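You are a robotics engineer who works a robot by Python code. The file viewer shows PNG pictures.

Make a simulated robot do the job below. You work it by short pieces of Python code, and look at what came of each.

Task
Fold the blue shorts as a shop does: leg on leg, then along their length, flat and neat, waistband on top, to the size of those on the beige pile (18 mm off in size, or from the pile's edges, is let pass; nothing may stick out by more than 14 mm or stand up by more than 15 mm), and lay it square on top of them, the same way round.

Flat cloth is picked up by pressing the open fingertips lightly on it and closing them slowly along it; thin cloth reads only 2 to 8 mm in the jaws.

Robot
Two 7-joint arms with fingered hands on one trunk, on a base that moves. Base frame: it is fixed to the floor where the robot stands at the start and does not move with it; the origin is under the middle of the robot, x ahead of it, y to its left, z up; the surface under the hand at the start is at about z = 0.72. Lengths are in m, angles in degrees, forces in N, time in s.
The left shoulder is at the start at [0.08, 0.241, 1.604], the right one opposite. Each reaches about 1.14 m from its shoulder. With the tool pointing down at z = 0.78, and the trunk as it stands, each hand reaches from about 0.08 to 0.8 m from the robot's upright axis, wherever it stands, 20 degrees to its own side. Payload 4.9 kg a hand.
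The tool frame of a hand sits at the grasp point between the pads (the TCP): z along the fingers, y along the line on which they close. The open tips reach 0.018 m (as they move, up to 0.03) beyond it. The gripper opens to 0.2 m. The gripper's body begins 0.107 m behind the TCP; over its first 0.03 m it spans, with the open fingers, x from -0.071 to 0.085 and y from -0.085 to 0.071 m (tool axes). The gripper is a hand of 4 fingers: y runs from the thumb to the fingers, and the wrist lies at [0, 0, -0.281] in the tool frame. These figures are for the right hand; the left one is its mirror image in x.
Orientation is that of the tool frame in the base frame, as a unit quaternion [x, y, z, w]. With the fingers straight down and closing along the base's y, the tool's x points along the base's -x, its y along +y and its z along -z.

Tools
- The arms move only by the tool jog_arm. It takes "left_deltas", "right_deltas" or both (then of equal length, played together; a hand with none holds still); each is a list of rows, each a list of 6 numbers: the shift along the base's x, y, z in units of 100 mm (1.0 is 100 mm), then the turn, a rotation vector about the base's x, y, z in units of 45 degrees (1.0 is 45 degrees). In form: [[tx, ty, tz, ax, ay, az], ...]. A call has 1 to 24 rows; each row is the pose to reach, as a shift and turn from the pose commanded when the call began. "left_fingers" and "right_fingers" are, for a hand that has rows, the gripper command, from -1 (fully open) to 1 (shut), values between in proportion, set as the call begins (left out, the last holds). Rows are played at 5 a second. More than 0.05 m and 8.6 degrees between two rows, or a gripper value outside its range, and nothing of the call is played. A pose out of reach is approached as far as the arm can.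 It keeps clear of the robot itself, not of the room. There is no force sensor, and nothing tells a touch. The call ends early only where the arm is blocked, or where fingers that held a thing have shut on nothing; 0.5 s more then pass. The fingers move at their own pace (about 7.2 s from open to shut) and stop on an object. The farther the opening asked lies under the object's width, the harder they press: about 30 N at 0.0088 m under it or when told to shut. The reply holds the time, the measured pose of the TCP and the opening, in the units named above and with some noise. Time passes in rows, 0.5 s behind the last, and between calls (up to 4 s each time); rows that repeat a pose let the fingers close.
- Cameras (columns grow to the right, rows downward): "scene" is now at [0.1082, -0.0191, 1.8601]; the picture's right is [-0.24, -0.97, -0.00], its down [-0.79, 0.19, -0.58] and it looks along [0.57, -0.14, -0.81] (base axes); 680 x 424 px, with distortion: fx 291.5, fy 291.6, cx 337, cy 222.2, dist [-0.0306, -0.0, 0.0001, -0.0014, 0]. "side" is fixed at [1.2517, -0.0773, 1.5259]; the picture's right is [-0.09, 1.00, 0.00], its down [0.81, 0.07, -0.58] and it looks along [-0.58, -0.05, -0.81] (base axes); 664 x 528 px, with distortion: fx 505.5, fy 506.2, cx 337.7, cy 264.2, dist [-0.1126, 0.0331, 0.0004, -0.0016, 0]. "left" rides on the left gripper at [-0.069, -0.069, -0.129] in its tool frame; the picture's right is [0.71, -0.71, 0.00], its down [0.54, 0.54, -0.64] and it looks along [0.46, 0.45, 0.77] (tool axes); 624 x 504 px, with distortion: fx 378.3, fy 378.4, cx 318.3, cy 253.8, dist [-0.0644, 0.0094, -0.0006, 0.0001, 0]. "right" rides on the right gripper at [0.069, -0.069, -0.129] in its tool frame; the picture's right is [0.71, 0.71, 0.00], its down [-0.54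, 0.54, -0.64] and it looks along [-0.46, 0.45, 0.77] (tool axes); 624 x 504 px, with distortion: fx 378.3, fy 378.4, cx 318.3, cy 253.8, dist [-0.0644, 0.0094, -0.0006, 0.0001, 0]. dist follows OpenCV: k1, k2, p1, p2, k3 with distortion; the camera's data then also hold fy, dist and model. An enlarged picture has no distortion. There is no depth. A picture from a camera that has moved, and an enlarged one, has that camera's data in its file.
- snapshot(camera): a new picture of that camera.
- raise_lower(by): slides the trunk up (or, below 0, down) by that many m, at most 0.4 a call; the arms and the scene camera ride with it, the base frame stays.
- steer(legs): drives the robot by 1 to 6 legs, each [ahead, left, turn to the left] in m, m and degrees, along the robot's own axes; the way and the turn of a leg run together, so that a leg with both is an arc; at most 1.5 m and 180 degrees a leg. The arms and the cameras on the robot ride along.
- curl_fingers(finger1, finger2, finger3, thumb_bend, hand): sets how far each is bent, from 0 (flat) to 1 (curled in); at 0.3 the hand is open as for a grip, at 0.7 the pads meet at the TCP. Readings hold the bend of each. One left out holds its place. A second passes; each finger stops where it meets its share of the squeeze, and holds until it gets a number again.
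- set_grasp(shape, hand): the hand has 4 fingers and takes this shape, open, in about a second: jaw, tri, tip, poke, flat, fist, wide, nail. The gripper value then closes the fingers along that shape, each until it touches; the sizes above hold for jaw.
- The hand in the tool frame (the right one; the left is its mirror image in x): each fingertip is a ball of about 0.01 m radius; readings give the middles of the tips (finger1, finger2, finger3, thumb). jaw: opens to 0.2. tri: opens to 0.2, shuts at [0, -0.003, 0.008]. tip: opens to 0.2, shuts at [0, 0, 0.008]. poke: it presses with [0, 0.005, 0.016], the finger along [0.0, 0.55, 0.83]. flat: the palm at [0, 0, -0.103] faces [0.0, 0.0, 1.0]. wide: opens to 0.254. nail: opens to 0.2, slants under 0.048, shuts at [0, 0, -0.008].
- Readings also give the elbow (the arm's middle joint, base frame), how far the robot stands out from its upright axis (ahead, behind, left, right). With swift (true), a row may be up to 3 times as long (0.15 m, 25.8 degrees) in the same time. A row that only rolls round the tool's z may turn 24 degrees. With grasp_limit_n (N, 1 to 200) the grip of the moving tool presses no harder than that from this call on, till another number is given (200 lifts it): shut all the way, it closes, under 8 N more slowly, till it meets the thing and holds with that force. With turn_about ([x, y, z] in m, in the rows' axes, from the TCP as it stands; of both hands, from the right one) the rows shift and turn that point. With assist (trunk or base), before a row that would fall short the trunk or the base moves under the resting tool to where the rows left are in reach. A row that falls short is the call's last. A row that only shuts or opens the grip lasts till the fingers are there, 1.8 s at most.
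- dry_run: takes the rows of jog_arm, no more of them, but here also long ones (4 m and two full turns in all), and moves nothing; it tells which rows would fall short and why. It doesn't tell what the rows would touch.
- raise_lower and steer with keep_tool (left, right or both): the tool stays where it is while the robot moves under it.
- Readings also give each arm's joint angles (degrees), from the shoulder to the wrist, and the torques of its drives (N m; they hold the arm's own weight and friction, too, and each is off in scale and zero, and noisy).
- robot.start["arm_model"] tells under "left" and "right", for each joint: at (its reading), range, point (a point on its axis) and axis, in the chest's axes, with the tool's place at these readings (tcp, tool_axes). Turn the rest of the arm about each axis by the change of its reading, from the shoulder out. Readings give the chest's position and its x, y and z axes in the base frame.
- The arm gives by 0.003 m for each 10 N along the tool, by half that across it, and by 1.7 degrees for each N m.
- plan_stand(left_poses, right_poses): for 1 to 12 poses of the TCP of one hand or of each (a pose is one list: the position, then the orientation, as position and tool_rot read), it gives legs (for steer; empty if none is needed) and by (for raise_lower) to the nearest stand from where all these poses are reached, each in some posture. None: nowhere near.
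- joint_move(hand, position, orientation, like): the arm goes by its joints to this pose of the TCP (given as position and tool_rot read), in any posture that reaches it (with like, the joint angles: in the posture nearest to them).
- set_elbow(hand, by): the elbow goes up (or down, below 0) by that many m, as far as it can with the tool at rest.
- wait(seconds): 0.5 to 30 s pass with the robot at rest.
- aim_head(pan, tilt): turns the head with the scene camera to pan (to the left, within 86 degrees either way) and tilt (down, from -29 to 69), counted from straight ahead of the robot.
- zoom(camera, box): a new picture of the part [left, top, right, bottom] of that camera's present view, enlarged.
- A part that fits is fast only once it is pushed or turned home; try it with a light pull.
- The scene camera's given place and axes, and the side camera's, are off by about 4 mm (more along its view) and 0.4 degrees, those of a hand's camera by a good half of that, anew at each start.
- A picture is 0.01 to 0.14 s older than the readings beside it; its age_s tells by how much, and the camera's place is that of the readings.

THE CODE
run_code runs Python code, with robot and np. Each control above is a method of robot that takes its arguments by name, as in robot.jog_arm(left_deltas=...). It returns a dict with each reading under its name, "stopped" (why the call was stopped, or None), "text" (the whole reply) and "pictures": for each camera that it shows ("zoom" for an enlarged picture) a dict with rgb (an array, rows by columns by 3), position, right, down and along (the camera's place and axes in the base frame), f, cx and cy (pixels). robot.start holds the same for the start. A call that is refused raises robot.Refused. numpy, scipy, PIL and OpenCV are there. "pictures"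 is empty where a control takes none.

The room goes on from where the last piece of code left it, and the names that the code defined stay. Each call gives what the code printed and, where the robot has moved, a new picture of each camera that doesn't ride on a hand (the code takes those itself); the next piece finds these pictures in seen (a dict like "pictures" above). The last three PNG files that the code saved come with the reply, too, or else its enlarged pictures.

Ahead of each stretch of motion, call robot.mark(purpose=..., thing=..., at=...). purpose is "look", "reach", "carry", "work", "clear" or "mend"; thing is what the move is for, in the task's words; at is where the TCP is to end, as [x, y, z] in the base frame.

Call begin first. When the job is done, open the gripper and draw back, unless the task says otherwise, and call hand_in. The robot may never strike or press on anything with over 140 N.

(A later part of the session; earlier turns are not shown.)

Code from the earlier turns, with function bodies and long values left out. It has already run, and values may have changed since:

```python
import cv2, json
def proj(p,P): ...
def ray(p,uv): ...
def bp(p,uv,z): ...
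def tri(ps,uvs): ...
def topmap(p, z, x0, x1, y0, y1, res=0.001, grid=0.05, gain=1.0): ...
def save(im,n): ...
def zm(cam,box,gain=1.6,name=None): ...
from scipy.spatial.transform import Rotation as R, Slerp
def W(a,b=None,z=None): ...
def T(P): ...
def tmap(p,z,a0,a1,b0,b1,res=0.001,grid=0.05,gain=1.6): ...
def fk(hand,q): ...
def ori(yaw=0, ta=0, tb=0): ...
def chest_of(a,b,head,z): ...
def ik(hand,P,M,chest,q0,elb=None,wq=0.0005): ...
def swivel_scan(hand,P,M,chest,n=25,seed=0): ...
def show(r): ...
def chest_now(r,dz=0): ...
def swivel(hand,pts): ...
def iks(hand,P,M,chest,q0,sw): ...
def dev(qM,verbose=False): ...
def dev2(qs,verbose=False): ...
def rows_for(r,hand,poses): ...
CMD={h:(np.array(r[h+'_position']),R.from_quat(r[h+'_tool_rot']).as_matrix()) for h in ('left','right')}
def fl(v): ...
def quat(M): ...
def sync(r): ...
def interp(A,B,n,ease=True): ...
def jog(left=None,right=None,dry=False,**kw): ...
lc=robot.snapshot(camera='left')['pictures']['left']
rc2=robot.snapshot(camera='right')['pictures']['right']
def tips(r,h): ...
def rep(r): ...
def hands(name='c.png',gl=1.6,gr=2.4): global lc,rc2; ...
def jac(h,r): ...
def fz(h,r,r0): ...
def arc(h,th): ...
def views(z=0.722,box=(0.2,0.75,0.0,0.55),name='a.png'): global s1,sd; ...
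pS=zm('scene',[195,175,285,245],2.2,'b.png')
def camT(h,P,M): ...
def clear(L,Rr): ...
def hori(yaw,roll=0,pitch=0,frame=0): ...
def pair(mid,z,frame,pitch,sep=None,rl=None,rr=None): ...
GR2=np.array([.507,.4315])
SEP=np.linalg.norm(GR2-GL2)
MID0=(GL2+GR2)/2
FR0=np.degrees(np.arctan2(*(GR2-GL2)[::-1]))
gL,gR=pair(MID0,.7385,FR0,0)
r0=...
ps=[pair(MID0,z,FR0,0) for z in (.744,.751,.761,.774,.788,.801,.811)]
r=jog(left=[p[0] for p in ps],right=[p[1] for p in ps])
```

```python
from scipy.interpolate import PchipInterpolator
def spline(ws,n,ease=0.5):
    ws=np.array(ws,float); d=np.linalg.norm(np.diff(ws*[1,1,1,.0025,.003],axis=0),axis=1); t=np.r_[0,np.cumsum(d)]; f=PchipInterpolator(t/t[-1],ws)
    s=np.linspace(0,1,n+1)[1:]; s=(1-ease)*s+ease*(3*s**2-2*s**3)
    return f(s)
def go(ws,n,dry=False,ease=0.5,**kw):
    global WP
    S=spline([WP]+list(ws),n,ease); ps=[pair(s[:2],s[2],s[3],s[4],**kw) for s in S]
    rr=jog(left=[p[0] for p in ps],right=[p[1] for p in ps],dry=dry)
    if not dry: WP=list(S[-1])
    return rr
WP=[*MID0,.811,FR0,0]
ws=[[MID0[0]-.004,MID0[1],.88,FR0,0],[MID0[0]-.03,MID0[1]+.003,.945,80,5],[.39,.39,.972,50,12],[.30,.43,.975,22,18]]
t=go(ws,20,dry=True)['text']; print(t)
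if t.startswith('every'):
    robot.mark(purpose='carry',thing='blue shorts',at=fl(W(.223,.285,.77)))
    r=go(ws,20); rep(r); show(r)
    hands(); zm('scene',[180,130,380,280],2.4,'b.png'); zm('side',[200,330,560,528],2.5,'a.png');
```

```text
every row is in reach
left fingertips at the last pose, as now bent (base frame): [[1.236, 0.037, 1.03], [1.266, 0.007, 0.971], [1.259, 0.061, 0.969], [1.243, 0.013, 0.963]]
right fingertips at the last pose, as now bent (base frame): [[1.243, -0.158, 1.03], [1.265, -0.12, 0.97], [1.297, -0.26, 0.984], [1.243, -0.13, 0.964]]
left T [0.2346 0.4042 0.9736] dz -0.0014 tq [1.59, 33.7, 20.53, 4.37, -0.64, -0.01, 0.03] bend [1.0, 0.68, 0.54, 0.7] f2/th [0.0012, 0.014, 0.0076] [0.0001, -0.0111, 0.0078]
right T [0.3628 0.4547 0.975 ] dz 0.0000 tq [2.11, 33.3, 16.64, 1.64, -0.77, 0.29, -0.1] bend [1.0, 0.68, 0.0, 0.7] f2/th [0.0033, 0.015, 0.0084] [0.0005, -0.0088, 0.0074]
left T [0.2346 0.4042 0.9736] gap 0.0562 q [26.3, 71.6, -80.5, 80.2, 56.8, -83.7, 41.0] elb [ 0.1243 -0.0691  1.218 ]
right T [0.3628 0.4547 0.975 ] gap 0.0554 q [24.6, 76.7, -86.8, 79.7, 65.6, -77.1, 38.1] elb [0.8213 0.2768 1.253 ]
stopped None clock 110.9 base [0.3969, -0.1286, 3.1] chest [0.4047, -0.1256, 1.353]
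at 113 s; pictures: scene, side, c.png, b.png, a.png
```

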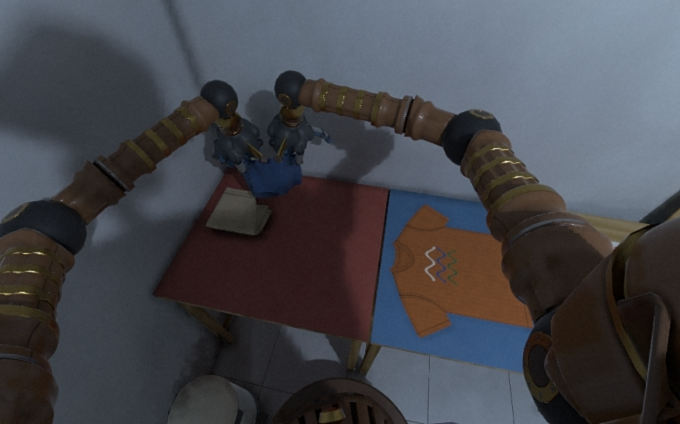

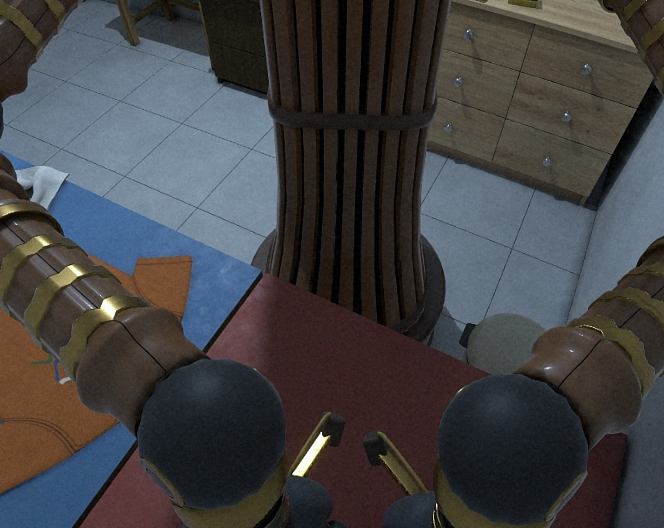

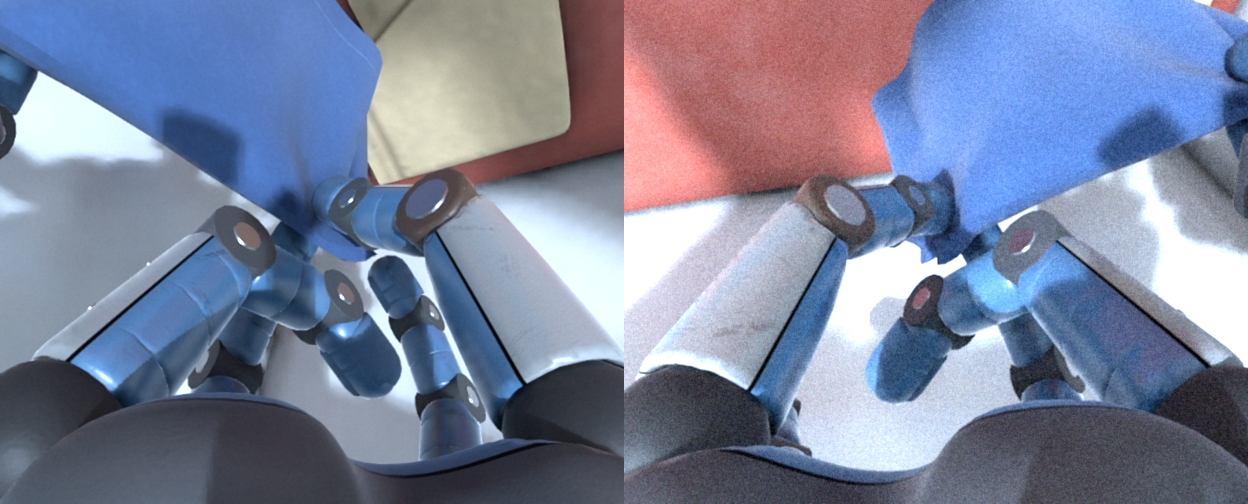

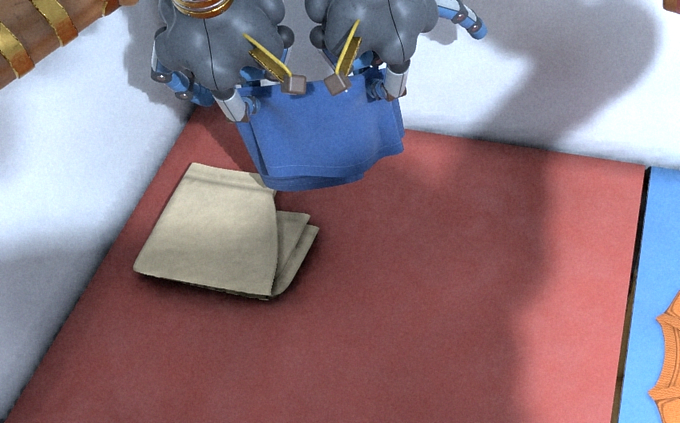

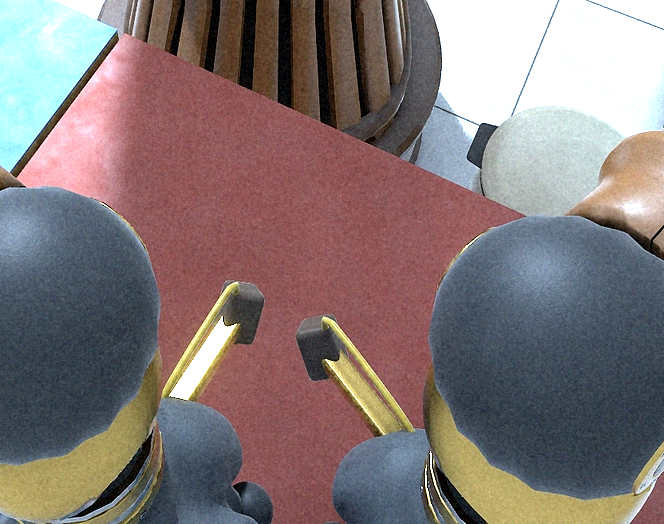

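```python
hS=zm('scene',[235,150,315,205],2.4,'a.png')
pL=zm('left',[340,0,600,200],1.3,'b.png')
print(T(bp(lc,[(569,129)],0.745)))
save(tmap(lc,0.744,-0.03,0.29,0.22,0.52,res=0.0004,grid=0.02,gain=1.3),'c.png')
print(swivel('left',fk('left',r['left_joint angles'])[2]))
```

```text
[[0.0666 0.2812 0.745 ]]
71.20212859063604
at 113 s; pictures: a.png, b.png, c.png
```

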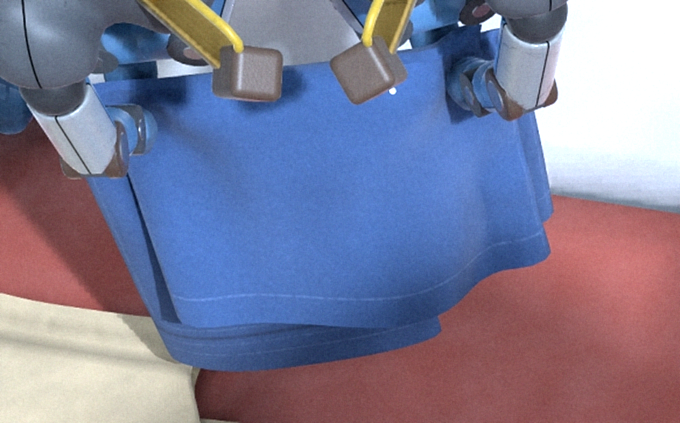

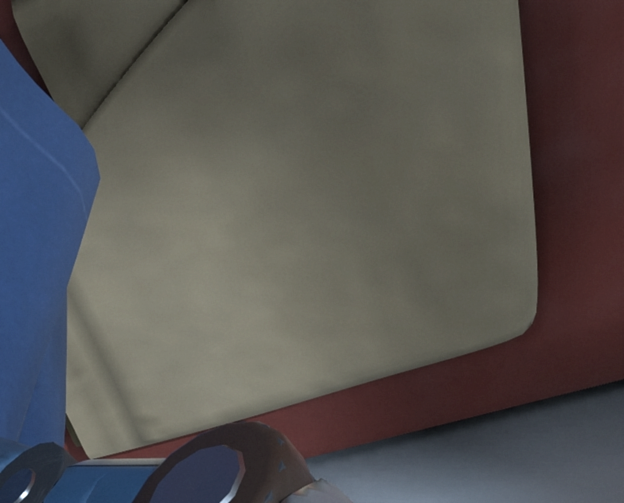

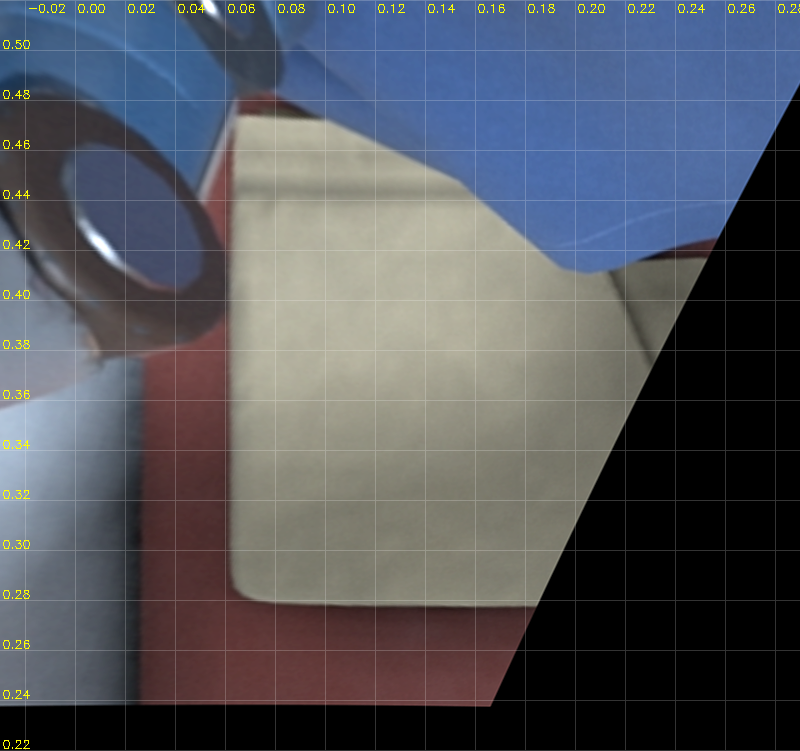

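```python
def J6(h,q):
    p,m,pts=fk(h,q); J=np.zeros((6,7))
    for i in range(7):
        d=np.array(q,float); d[i]+=0.05; p2,m2,_=fk(h,d)
        J[:3,i]=(p2-p)/0.05; J[3:,i]=R.from_matrix(m2@m.T).as_rotvec()/0.05
    return J
def track(h,q,poses,ch):
    out=[]; q=np.array(q,float)
    for P,M in poses:
        for _ in range(4):
            p,m,pts=fk(h,q); e=np.r_[ch[1].T@(P-ch[0])-p,R.from_matrix(ch[1].T@M@m.T).as_rotvec()]
            q=q+np.linalg.pinv(J6(h,q))@e
        pts=fk(h,q)[2]; out.append((q.copy(),T(ch[1]@pts[3]+ch[0]),swivel(h,pts)))
    return out
AF=0.061+0.028+SEP/2; print(AF)
ws=[[.21,.48,.97,6,24],[AF,.505,.955,0,28],[AF,.47,.915,0,32],[AF,.38,.84,0,43],[AF,.29,.77,0,52]]
S=spline([WP]+ws,24); ps=[pair(s[:2],s[2],s[3],s[4]) for s in S]; ch=chest_now(r)
for q0_ in (r['left_joint angles'],iks('left',*CMD['left'],ch,np.array(r['left_joint angles']),48)[0]):
    print('elbow z',T(ch[1]@fk('left',q0_)[2][3]+ch[0]))
    for q,e,s in track('left',q0_,[p[0] for p in ps],ch)[3::4]: print(np.round(q),np.round(e,3),round(s))
```

```text
0.15819944002663605
elbow z [ 0.1216 -0.0674  1.2169]
[ 26.  73. -80.  71.  59. -76.  25.] [ 0.123 -0.063  1.224] 72
[ 23.  73. -76.  53.  66. -65.  -1.] [ 0.138 -0.045  1.232] 70
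[ 30.  67. -78.  60.  62. -56.  -5.] [ 0.113 -0.097  1.182] 68
[ 45.  56. -83.  76.  52. -47.  -1.] [ 0.093 -0.201  1.105] 63
[ 58.  47. -89.  83.  46. -38.  -5.] [ 0.11  -0.285  1.048] 59
[ 67.  43. -95.  86.  45. -31. -10.] [ 0.13  -0.337  1.021] 57
elbow z [ 0.1755 -0.066   1.1337]
[ 21.  61. -59.  71.  43. -86.  16.] [ 0.166 -0.061  1.153] 49
[ 19.  65. -56.  53.  49. -73.  -6.] [ 0.166 -0.042  1.185] 50
[ 26.  57. -57.  60.  48. -64. -12.] [ 0.15  -0.094  1.129] 47
[ 40.  43. -61.  76.  42. -57. -14.] [ 0.157 -0.197  1.038] 40
[ 52.  31. -64.  83.  40. -50. -24.] [ 0.2   -0.274  0.978] 33
[ 62.  23. -68.  86.  43. -46. -34.] [ 0.242 -0.317  0.948] 27
at 113 s; pictures: none, as the robot has not moved
```

```python
AF=0.157
r=robot.set_elbow(hand='left',by=-0.07); show(r)
print('drift',T(r['left_position'])-T(CMD['left'][0]))
ws=[[.21,.48,.972,6,24],[AF,.50,.962,0,28]]
t=go(ws,10,dry=True)['text']; print(t)
if t.startswith('every'):
    r=go(ws,10); rep(r); show(r)
    hands(gl=1.3,gr=1.6); hS=zm('scene',[190,135,310,245],2.4,'b.png')
```

```text
left T [0.2351 0.4048 0.9738] gap 0.0562 q [23.5, 62.8, -67.7, 80.2, 46.0, -91.5, 34.9] elb [ 0.154 -0.07   1.162]
right T [0.3629 0.4549 0.9749] gap 0.0554 q [24.6, 76.8, -86.8, 79.7, 65.6, -77.1, 38.0] elb [0.8213 0.2768 1.253 ]
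stopped None clock 114.4 base [0.3969, -0.1285, 3.1] chest [0.4047, -0.1257, 1.3525]
drift [-0.0008  0.0007 -0.0012]
every row is in reach
left fingertips at the last pose, as now bent (base frame): [[1.383, 0.145, 1.013], [1.41, 0.105, 0.961], [1.422, 0.154, 0.957], [1.39, 0.115, 0.949]]
right fingertips at the last pose, as now bent (base frame): [[1.316, -0.038, 1.015], [1.36, -0.014, 0.96], [1.334, -0.156, 0.98], [1.337, -0.017, 0.951]]
left T [0.0859 0.4999 0.9605] dz -0.0015 tq [1.95, 39.6, 14.13, 7.7, -0.35, 1.19, 0.02] bend [1.0, 0.68, 0.54, 0.7] f2/th [0.0012, 0.014, 0.0076] [0.0001, -0.0111, 0.0078]
right T [0.224  0.499  0.9621] dz 0.0001 tq [2.12, 37.66, 12.23, 0.78, -1.16, 0.06, 0.05] bend [1.0, 0.68, 0.0, 0.7] f2/th [0.0033, 0.015, 0.0084] [0.0005, -0.0088, 0.0074]
left T [0.0859 0.4999 0.9605] gap 0.056 q [20.9, 67.8, -61.5, 49.3, 57.0, -66.9, -11.6] elb [ 0.1543 -0.0472  1.202 ]
right T [0.224  0.499  0.9621] gap 0.0554 q [-0.7, 78.1, -85.8, 47.4, 54.4, -72.6, 56.5] elb [0.6395 0.2167 1.264 ]
stopped None clock 117.0 base [0.3969, -0.1286, 3.1] chest [0.4053, -0.124, 1.3533]
at 118 s; pictures: scene, side, c.png, b.png
```

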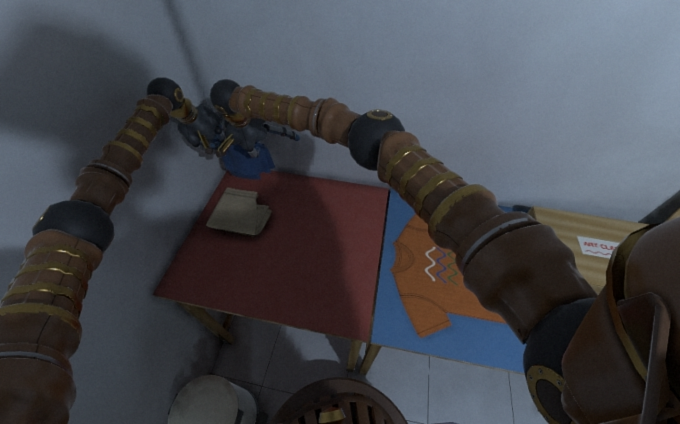

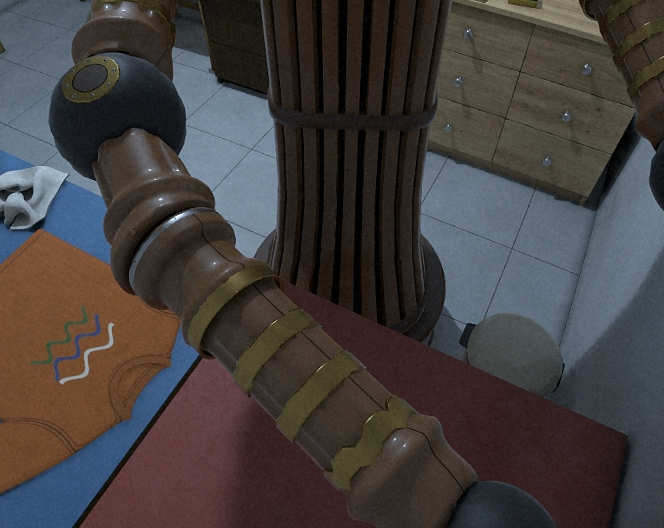

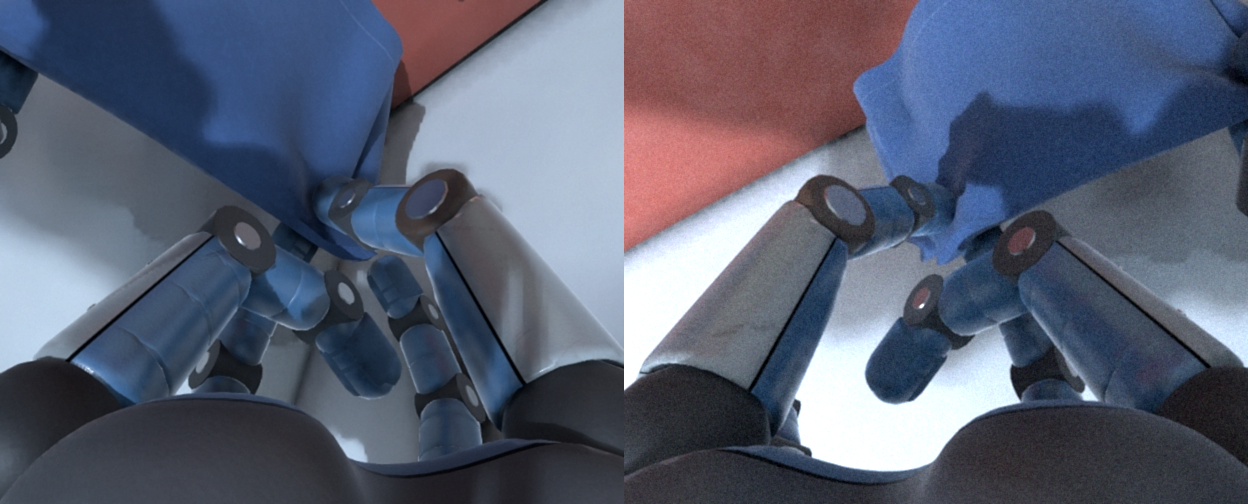

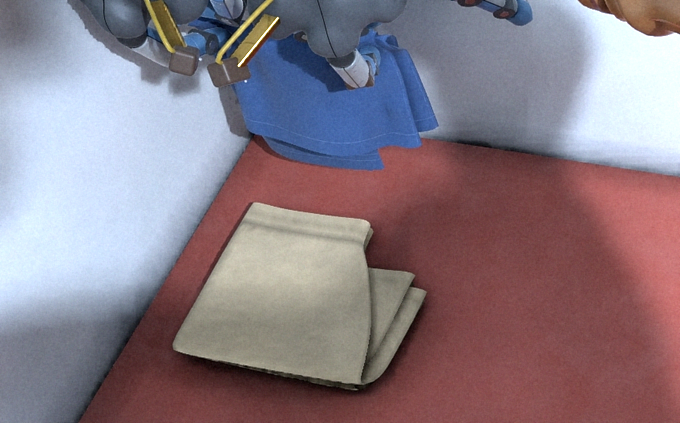

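```python
print(T(bp(hS,[(384,168),(257,143)],0.775)),T(bp(hS,[(438,125),(250,131)],0.835)))
ws=[[AF,.47,.925,0,32],[AF,.42,.873,0,38],[AF,.365,.826,0,44]]
t=go(ws,14,dry=True)['text']; print(t)
if t.startswith('every'):
    r=go(ws,14); rep(r); show(r)
    hands(gl=1.3,gr=1.6); hS=zm('scene',[190,150,310,245],2.4,'b.png')
```

```text
[[0.1949 0.5083 0.775 ]
 [0.0514 0.5153 0.775 ]] [[0.2594 0.5222 0.835 ]
 [0.0809 0.4761 0.835 ]]
every row is in reach
left fingertips at the last pose, as now bent (base frame): [[1.245, 0.201, 0.869], [1.284, 0.156, 0.829], [1.298, 0.204, 0.824], [1.269, 0.165, 0.812]]
right fingertips at the last pose, as now bent (base frame): [[1.178, 0.018, 0.873], [1.234, 0.037, 0.828], [1.203, -0.103, 0.856], [1.215, 0.033, 0.815]]
left T [0.0874 0.3644 0.8255] dz -0.0005 tq [0.91, 26.68, 15.81, 10.96, -0.19, 1.48, 0.01] bend [1.0, 0.68, 0.54, 0.7] f2/th [0.001, 0.0143, 0.0087] [0.0002, -0.0096, 0.0076]
right T [0.2257 0.3644 0.8255] dz -0.0005 tq [1.7, 32.24, 13.69, 2.19, -1.47, -0.68, -0.01] bend [1.0, 0.67, 0.0, 0.7] f2/th [0.0033, 0.015, 0.0084] [0.0002, -0.0083, 0.007]
left T [0.0874 0.3644 0.8255] gap 0.0558 q [48.8, 41.4, -71.0, 80.9, 42.5, -51.6, -12.8] elb [ 0.1495 -0.2446  1.026 ]
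right T [0.2257 0.3644 0.8255] gap 0.055 q [-1.0, 67.8, -100.8, 67.0, 29.0, -76.3, 88.3] elb [0.6488 0.1913 1.176 ]
stopped None clock 122.2 base [0.3969, -0.1285, 3.1] chest [0.4035, -0.1235, 1.3525]
at 122 s; pictures: scene, side, c.png, b.png
```

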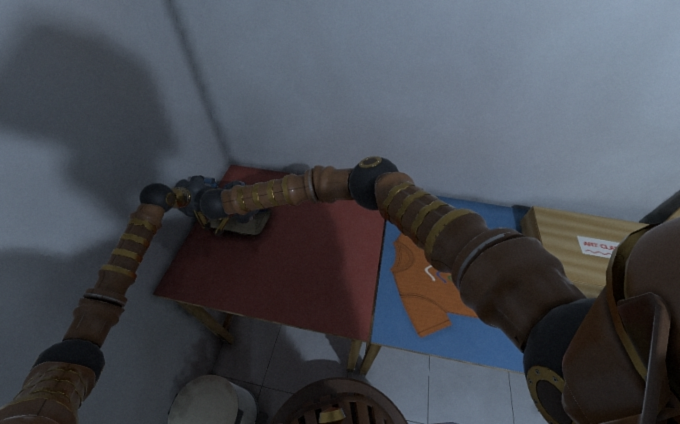

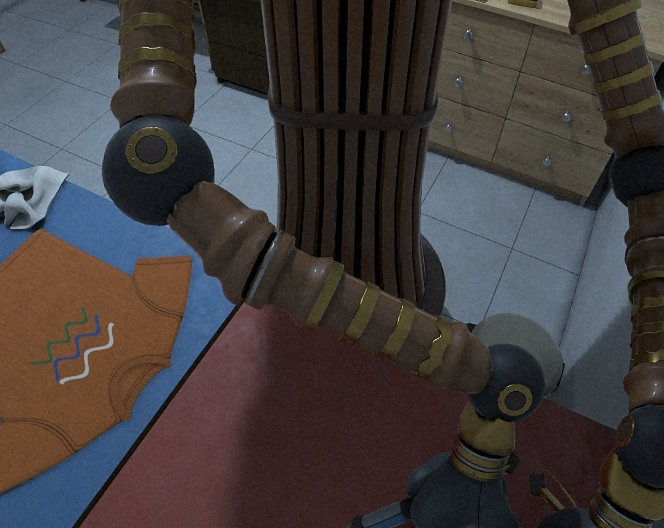

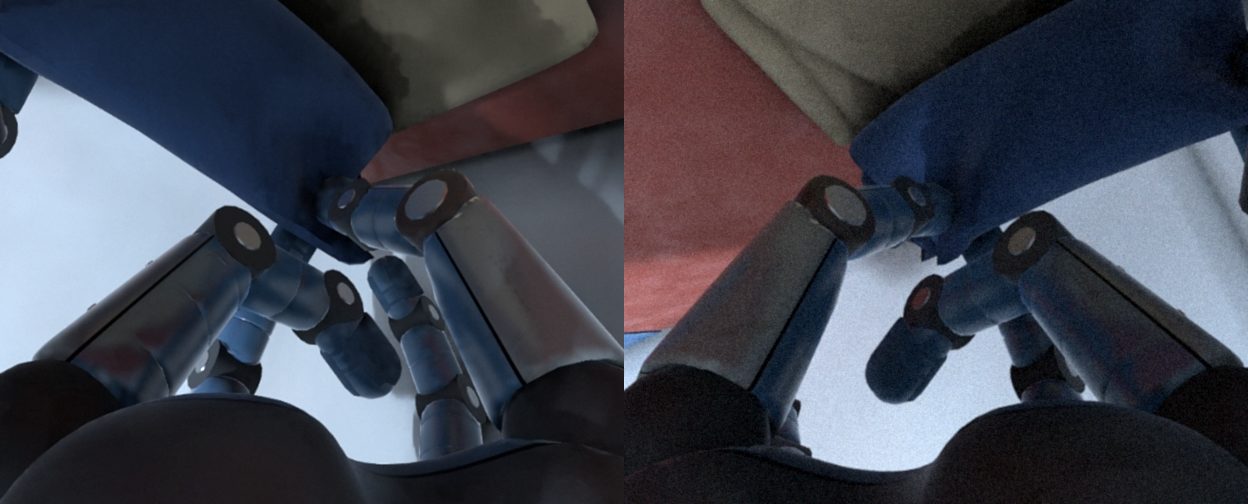

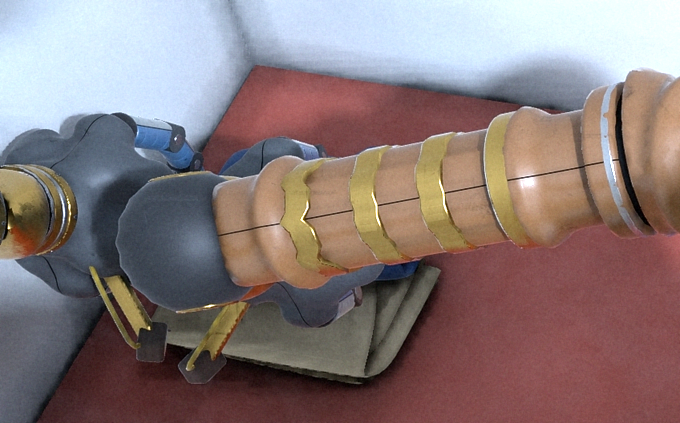

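```python
ws=[[AF,.33,.797,0,48],[AF,.298,.773,0,52]]
t=go(ws,9,dry=True)['text']; print(t)
if t.startswith('every'):
    r=go(ws,9); rep(r); show(r); print(T(tips(r,'left')),T(tips(r,'right')))
    hands(gl=1.8,gr=2.0); hS=zm('scene',[190,170,290,245],2.8,'b.png')
```

```text
every row is in reach
left fingertips at the last pose, as now bent (base frame): [[1.178, 0.228, 0.81], [1.222, 0.182, 0.778], [1.236, 0.23, 0.772], [1.209, 0.189, 0.76]]
right fingertips at the last pose, as now bent (base frame): [[1.11, 0.046, 0.815], [1.172, 0.063, 0.777], [1.137, -0.076, 0.808], [1.155, 0.058, 0.762]]
left T [0.0876 0.2985 0.7726] dz -0.0004 tq [0.57, 20.42, 13.59, 12.52, -0.01, 1.61, 0.06] bend [1.0, 0.68, 0.54, 0.7] f2/th [0.001, 0.0143, 0.0087] [0.0002, -0.0096, 0.0076]
right T [0.2266 0.2976 0.7733] dz 0.0003 tq [1.41, 30.7, 12.3, 1.64, -1.2, -1.12, -0.04] bend [1.0, 0.67, 0.0, 0.7] f2/th [0.0033, 0.015, 0.0084] [0.0002, -0.0083, 0.007]
left T [0.0876 0.2985 0.7726] gap 0.0558 q [64.4, 30.3, -77.8, 85.5, 44.4, -42.1, -25.9] elb [ 0.2004 -0.3243  0.971 ]
right T [0.2266 0.2976 0.7733] gap 0.055 q [-7.1, 63.4, -106.9, 66.3, 20.0, -81.2, 99.6] elb [0.6234 0.1529 1.141 ]
stopped None clock 124.6 base [0.3969, -0.1286, 3.1] chest [0.4024, -0.1231, 1.3521]
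[[0.0619 0.2568 0.8104]
 [0.0883 0.3142 0.7784]
 [0.0374 0.3088 0.7723]
 [0.0863 0.2986 0.7604]] [[0.2562 0.2602 0.8164]
 [0.2174 0.3116 0.7783]
 [0.359  0.332  0.809 ]
 [0.2285 0.298  0.7626]]
at 125 s; pictures: scene, side, c.png, b.png
```

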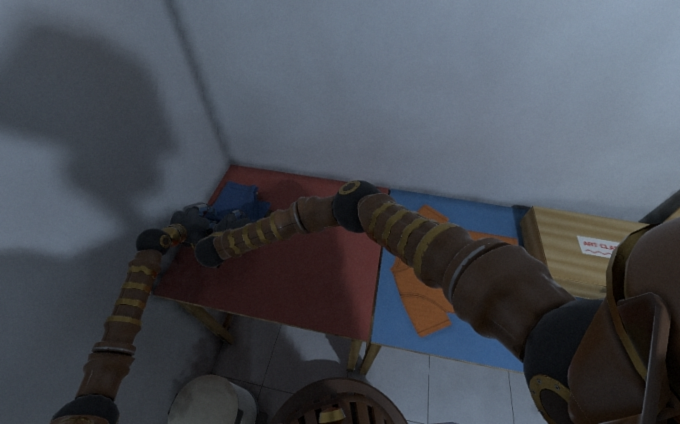

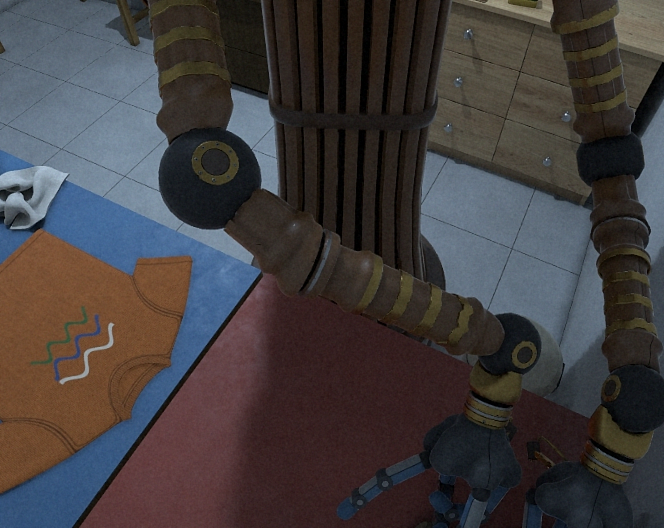

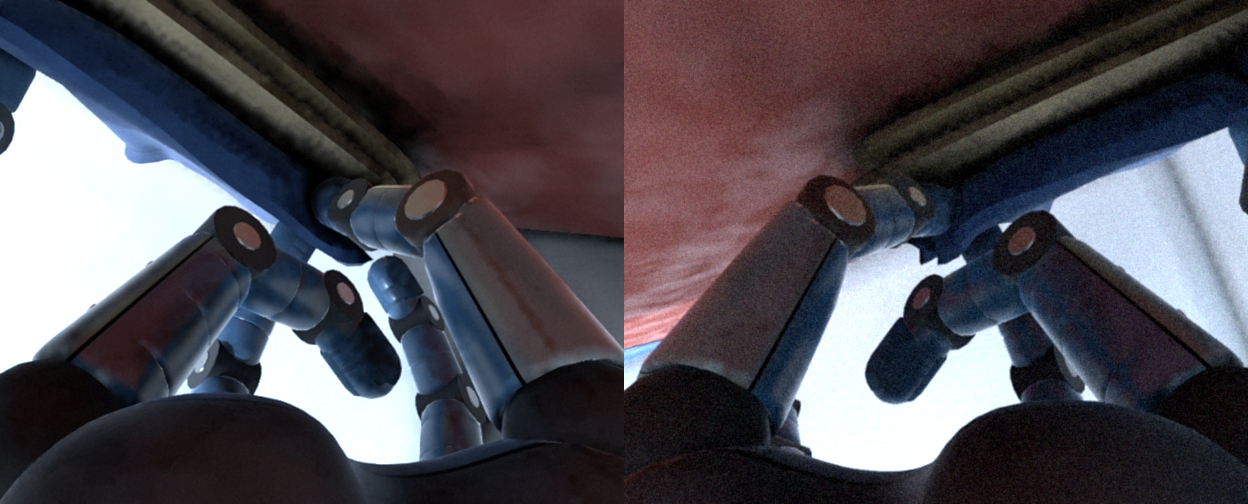

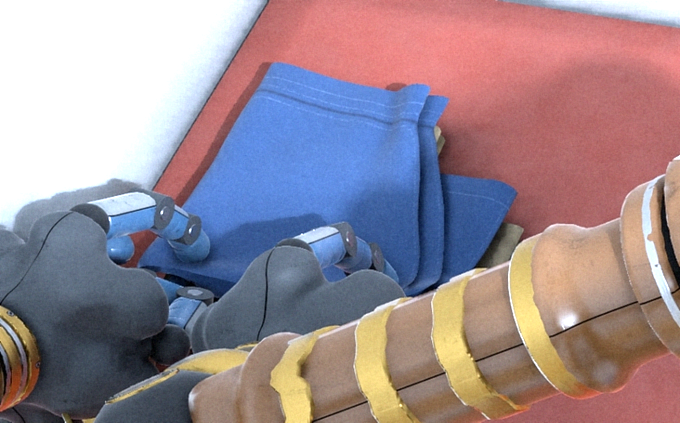

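```python
for z in (0.752,0.76): print(z,T(bp(hS,[(271,62),(430,86),(447,97),(517,192)],z)))
print('pile',T(bp(hS,[(523,228)],0.737)))
A=tmap(hS,0.754,0.0,0.32,0.24,0.54,res=0.0005,grid=0.02,gain=2.8); B=tmap(pS,0.744,0.0,0.32,0.24,0.54,res=0.0005,grid=0.02,gain=2.2)
save(np.hstack([A,B]),'a.png')
zm('left',[60,40,460,290],2.2,'b.png');
```

```text
0.752 [[0.054  0.4867 0.752 ]
 [0.1742 0.488  0.752 ]
 [0.1898 0.4805 0.752 ]
 [0.2669 0.4081 0.752 ]]
0.76 [[0.0596 0.48   0.76  ]
 [0.1787 0.4813 0.76  ]
 [0.1941 0.4739 0.76  ]
 [0.2705 0.4021 0.76  ]]
pile [[0.2746 0.3901 0.737 ]]
at 125 s; pictures: a.png, b.png
```

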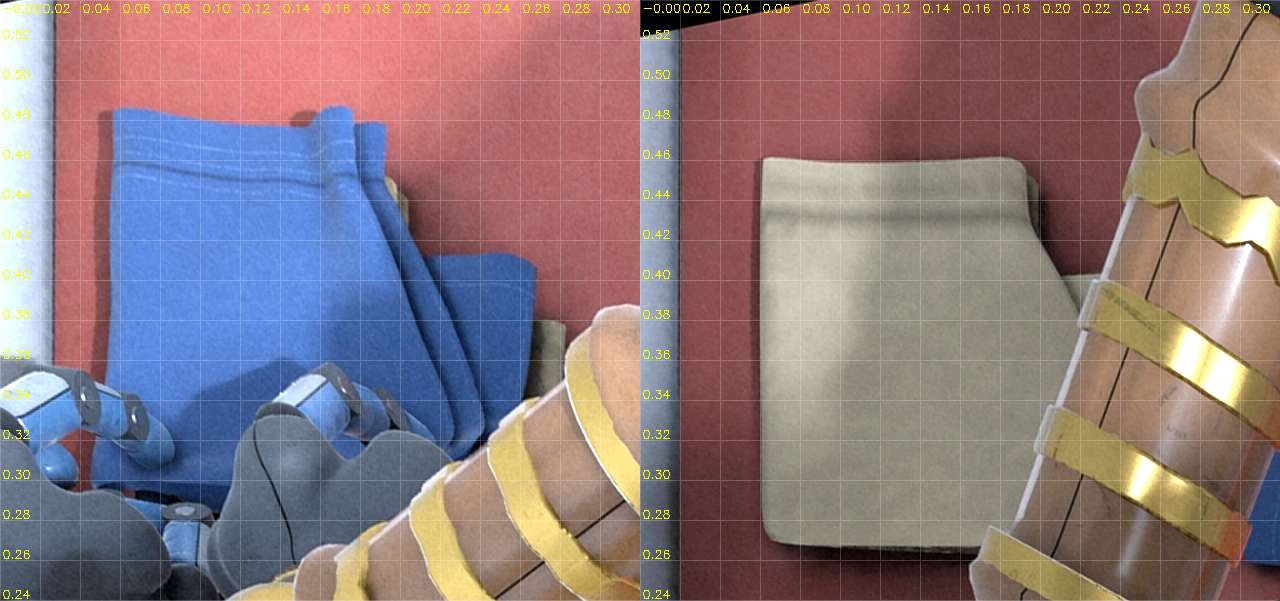

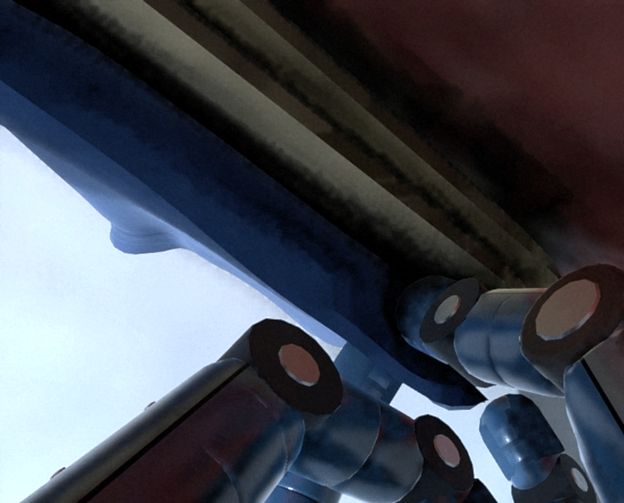

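```python
r=go([[AF+.002,.284,.770,0,52]],5); rep(r); print(T(tips(r,'left')),T(tips(r,'right')))
hands(gl=1.8,gr=2.0); hS=zm('scene',[190,170,290,245],2.8,'b.png')
A=tmap(hS,0.754,0.0,0.32,0.24,0.54,res=0.0005,grid=0.02,gain=2.8); save(np.hstack([A,B]),'a.png')
```

```text
left T [0.0889 0.2843 0.7697] dz -0.0003 tq [1.38, 18.33, 11.31, 11.54, 0.01, 0.94, 0.03] bend [1.0, 0.67, 0.54, 0.7] f2/th [0.0011, 0.0156, 0.0086] [0.0002, -0.0074, 0.0068]
right T [0.2287 0.2836 0.7701] dz 0.0001 tq [1.14, 30.47, 12.85, 2.18, -1.0, -0.96, -0.08] bend [1.0, 0.66, 0.0, 0.7] f2/th [0.0026, 0.0171, 0.01] [0.0002, -0.0061, 0.0049]
[[0.0632 0.2425 0.8075]
 [0.0897 0.3007 0.7766]
 [0.0387 0.2945 0.7694]
 [0.0878 0.285  0.7597]] [[0.2585 0.2463 0.8132]
 [0.2192 0.3003 0.7758]
 [0.3611 0.3185 0.8058]
 [0.2301 0.2838 0.7624]]
at 126 s; pictures: scene, side, c.png, b.png, a.png
```

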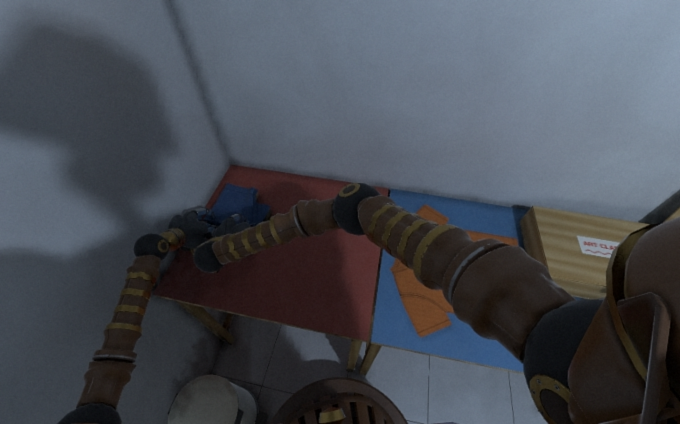

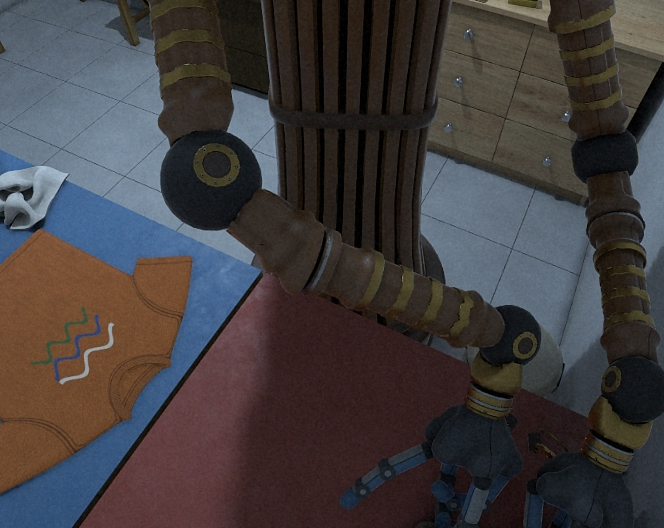

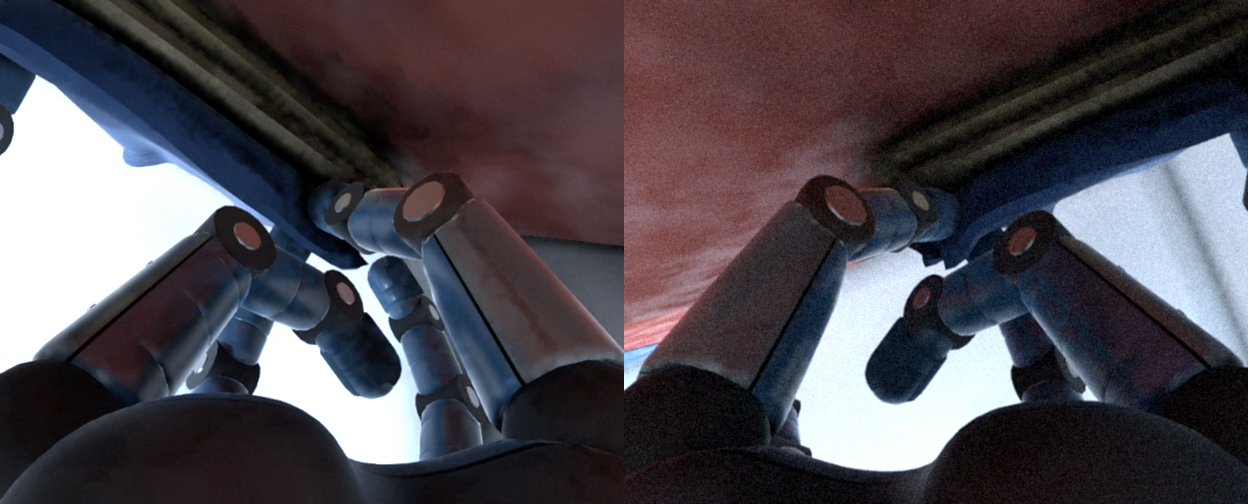

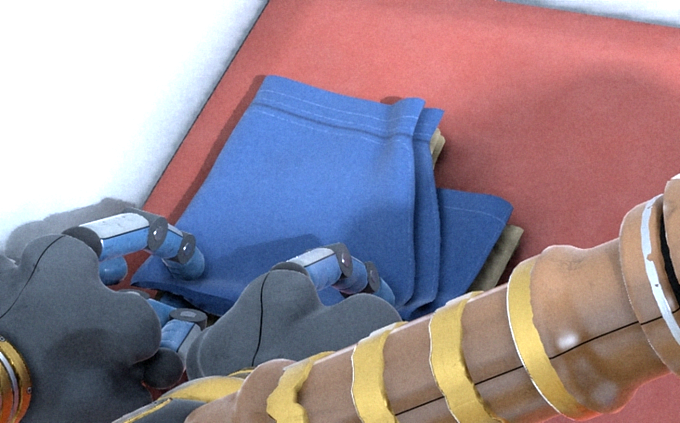

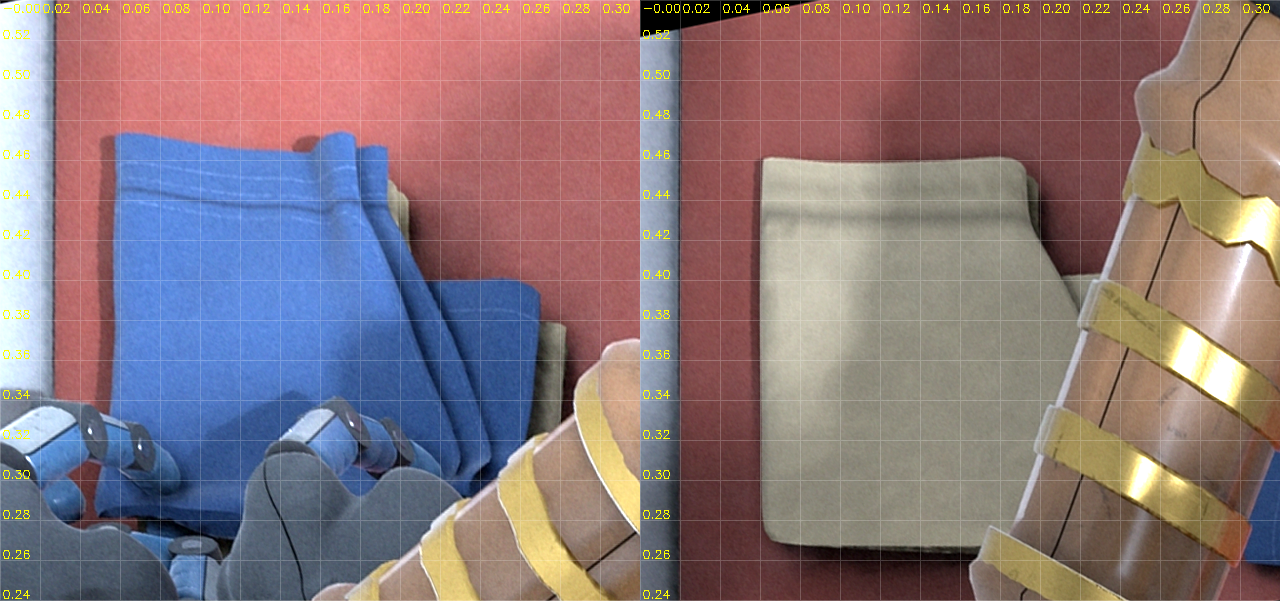

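```python
robot.mark(purpose='clear',thing='blue shorts',at=fl(W(.228,.235,.775)))
for h in ('left','right'): r=robot.curl_fingers(hand=h,finger2=0.62,thumb_bend=0.70)
r=go([[AF+.002,.277,.7715,0,52],[AF+.002,.260,.771,0,52],[AF+.002,.235,.772,0,52]],8); rep(r); print(T(tips(r,'left')),T(tips(r,'right')))
hands(gl=1.8,gr=2.0); hS=zm('scene',[190,170,290,245],2.8,'b.png')
A=tmap(hS,0.754,0.0,0.32,0.24,0.54,res=0.0005,grid=0.02,gain=2.8); save(np.hstack([A,B]),'a.png')
```

```text
left T [0.0892 0.2353 0.7716] dz -0.0004 tq [-0.54, 14.22, 10.63, 12.9, 0.44, 1.39, 0.07] bend [1.0, 0.62, 0.54, 0.7] f2/th [-0.0002, 0.0296, 0.0073] [0.0, -0.0102, 0.0085]
right T [0.2284 0.2344 0.7718] dz -0.0002 tq [0.42, 29.52, 13.5, 3.06, -1.46, -0.61, -0.1] bend [1.0, 0.62, 0.0, 0.7] f2/th [-0.0008, 0.0304, 0.0074] [-0.0005, -0.0082, 0.0068]
[[0.0636 0.1933 0.8091]
 [0.0929 0.2592 0.7902]
 [0.039  0.2455 0.7715]
 [0.088  0.2358 0.7584]] [[0.2581 0.1972 0.815 ]
 [0.2178 0.2578 0.7897]
 [0.3608 0.2691 0.8075]
 [0.231  0.2349 0.7615]]
at 131 s; pictures: scene, side, c.png, b.png, a.png
```

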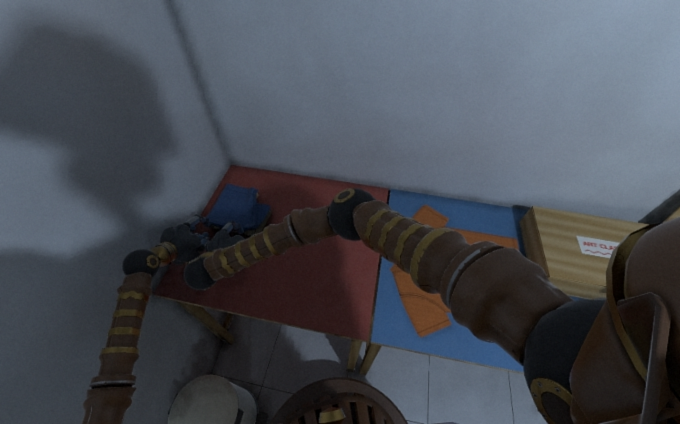

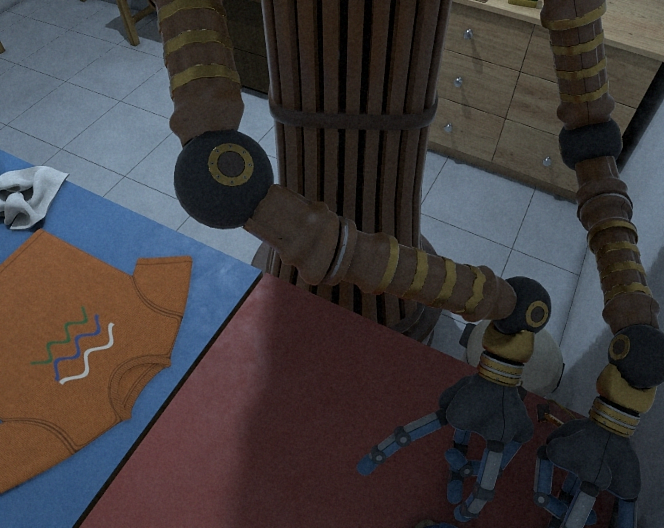

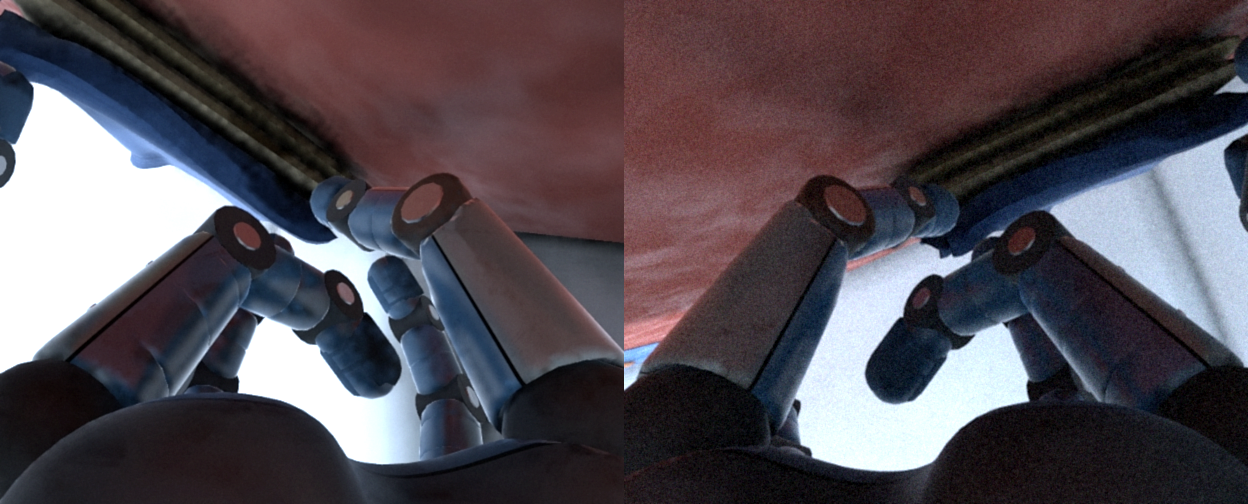

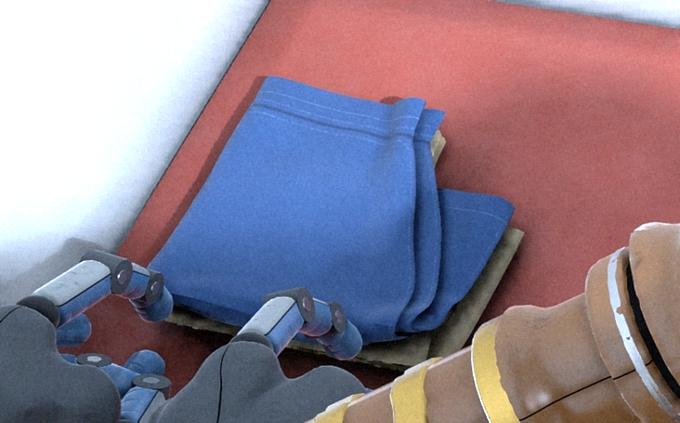

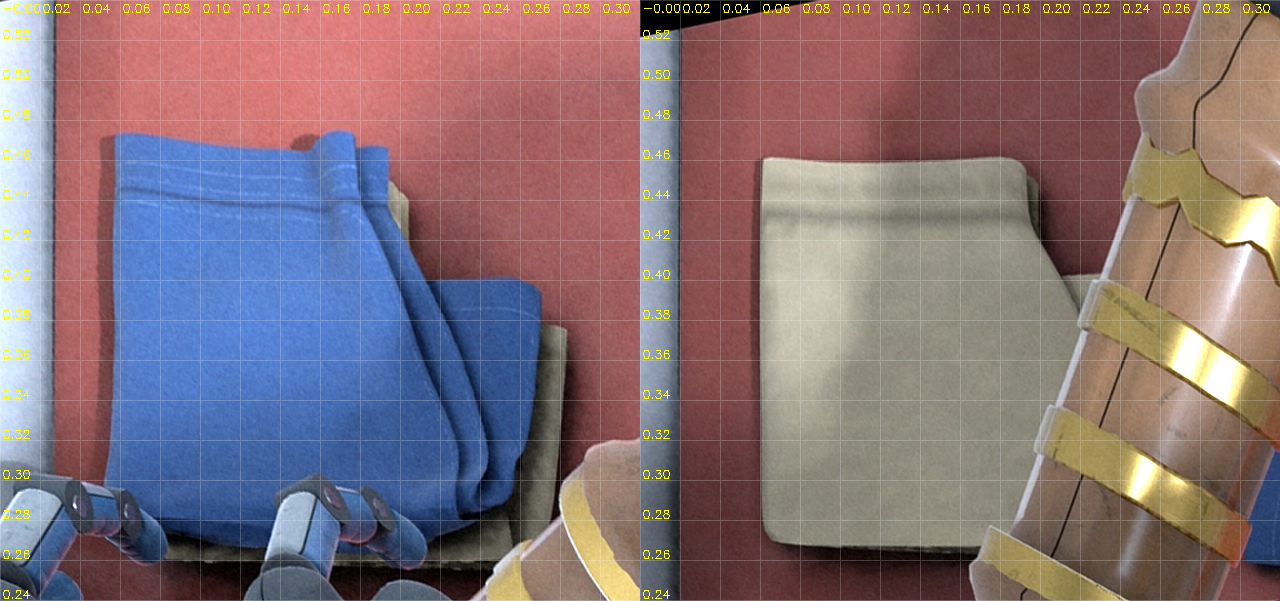

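```python
def emap(p,b,a0,a1,z0,z1,res=0.0003,gain=2.0):
    zs_=np.arange(z1,z0,-res); As=np.arange(a0,a1,res); Z,A=np.meshgrid(zs_,As,indexing='ij')
    P=W(np.stack([A,np.full_like(A,b),Z],-1)); uv=proj(p,P).astype(np.float32)
    im=cv2.remap(np.ascontiguousarray(p['rgb']),uv[...,0],uv[...,1],cv2.INTER_CUBIC)
    im=(255*(np.clip(im/255.*gain,0,1))**0.6).astype(np.uint8); ov=im.copy()
    gz=np.arange(np.ceil(z0/.01)*.01,z1,.01); ga=np.arange(np.ceil(a0/.02)*.02,a1,.02)
    for g in gz: r_=int(round((z1-g)/res)); cv2.line(ov,(0,r_),(im.shape[1],r_),(255,0,0),1)
    for g in ga: c=int(round((g-a0)/res)); cv2.line(ov,(c,0),(c,im.shape[0]),(255,0,0),1)
    im=cv2.addWeighted(im,.75,ov,.25,0)
    for g in gz: cv2.putText(im,'%.2f'%g,(2,int(round((z1-g)/res))-2),0,0.4,(255,128,0),1)
    for g in ga: cv2.putText(im,'%.2f'%g,(int(round((g-a0)/res))+2,12),0,0.4,(255,128,0),1)
    return im
print(T(lc['position']),T(rc2['position']))
save(np.vstack([emap(lc,.28,0.0,.32,.71,.81,gain=1.3),emap(rc2,.28,0,.32,.71,.81,gain=1.5)]),'a.png')
save(np.vstack([emap(lc,.465,0.0,.32,.72,.82,gain=1.3),emap(rc2,.465,0,.32,.72,.82,gain=1.5)]),'b.png')
lcE,rcE,hSE=lc,rc2,hS
```

```text
[0.1496 0.0862 0.7906] [0.201  0.0748 0.7889]
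at 131 s; pictures: a.png, b.png
```

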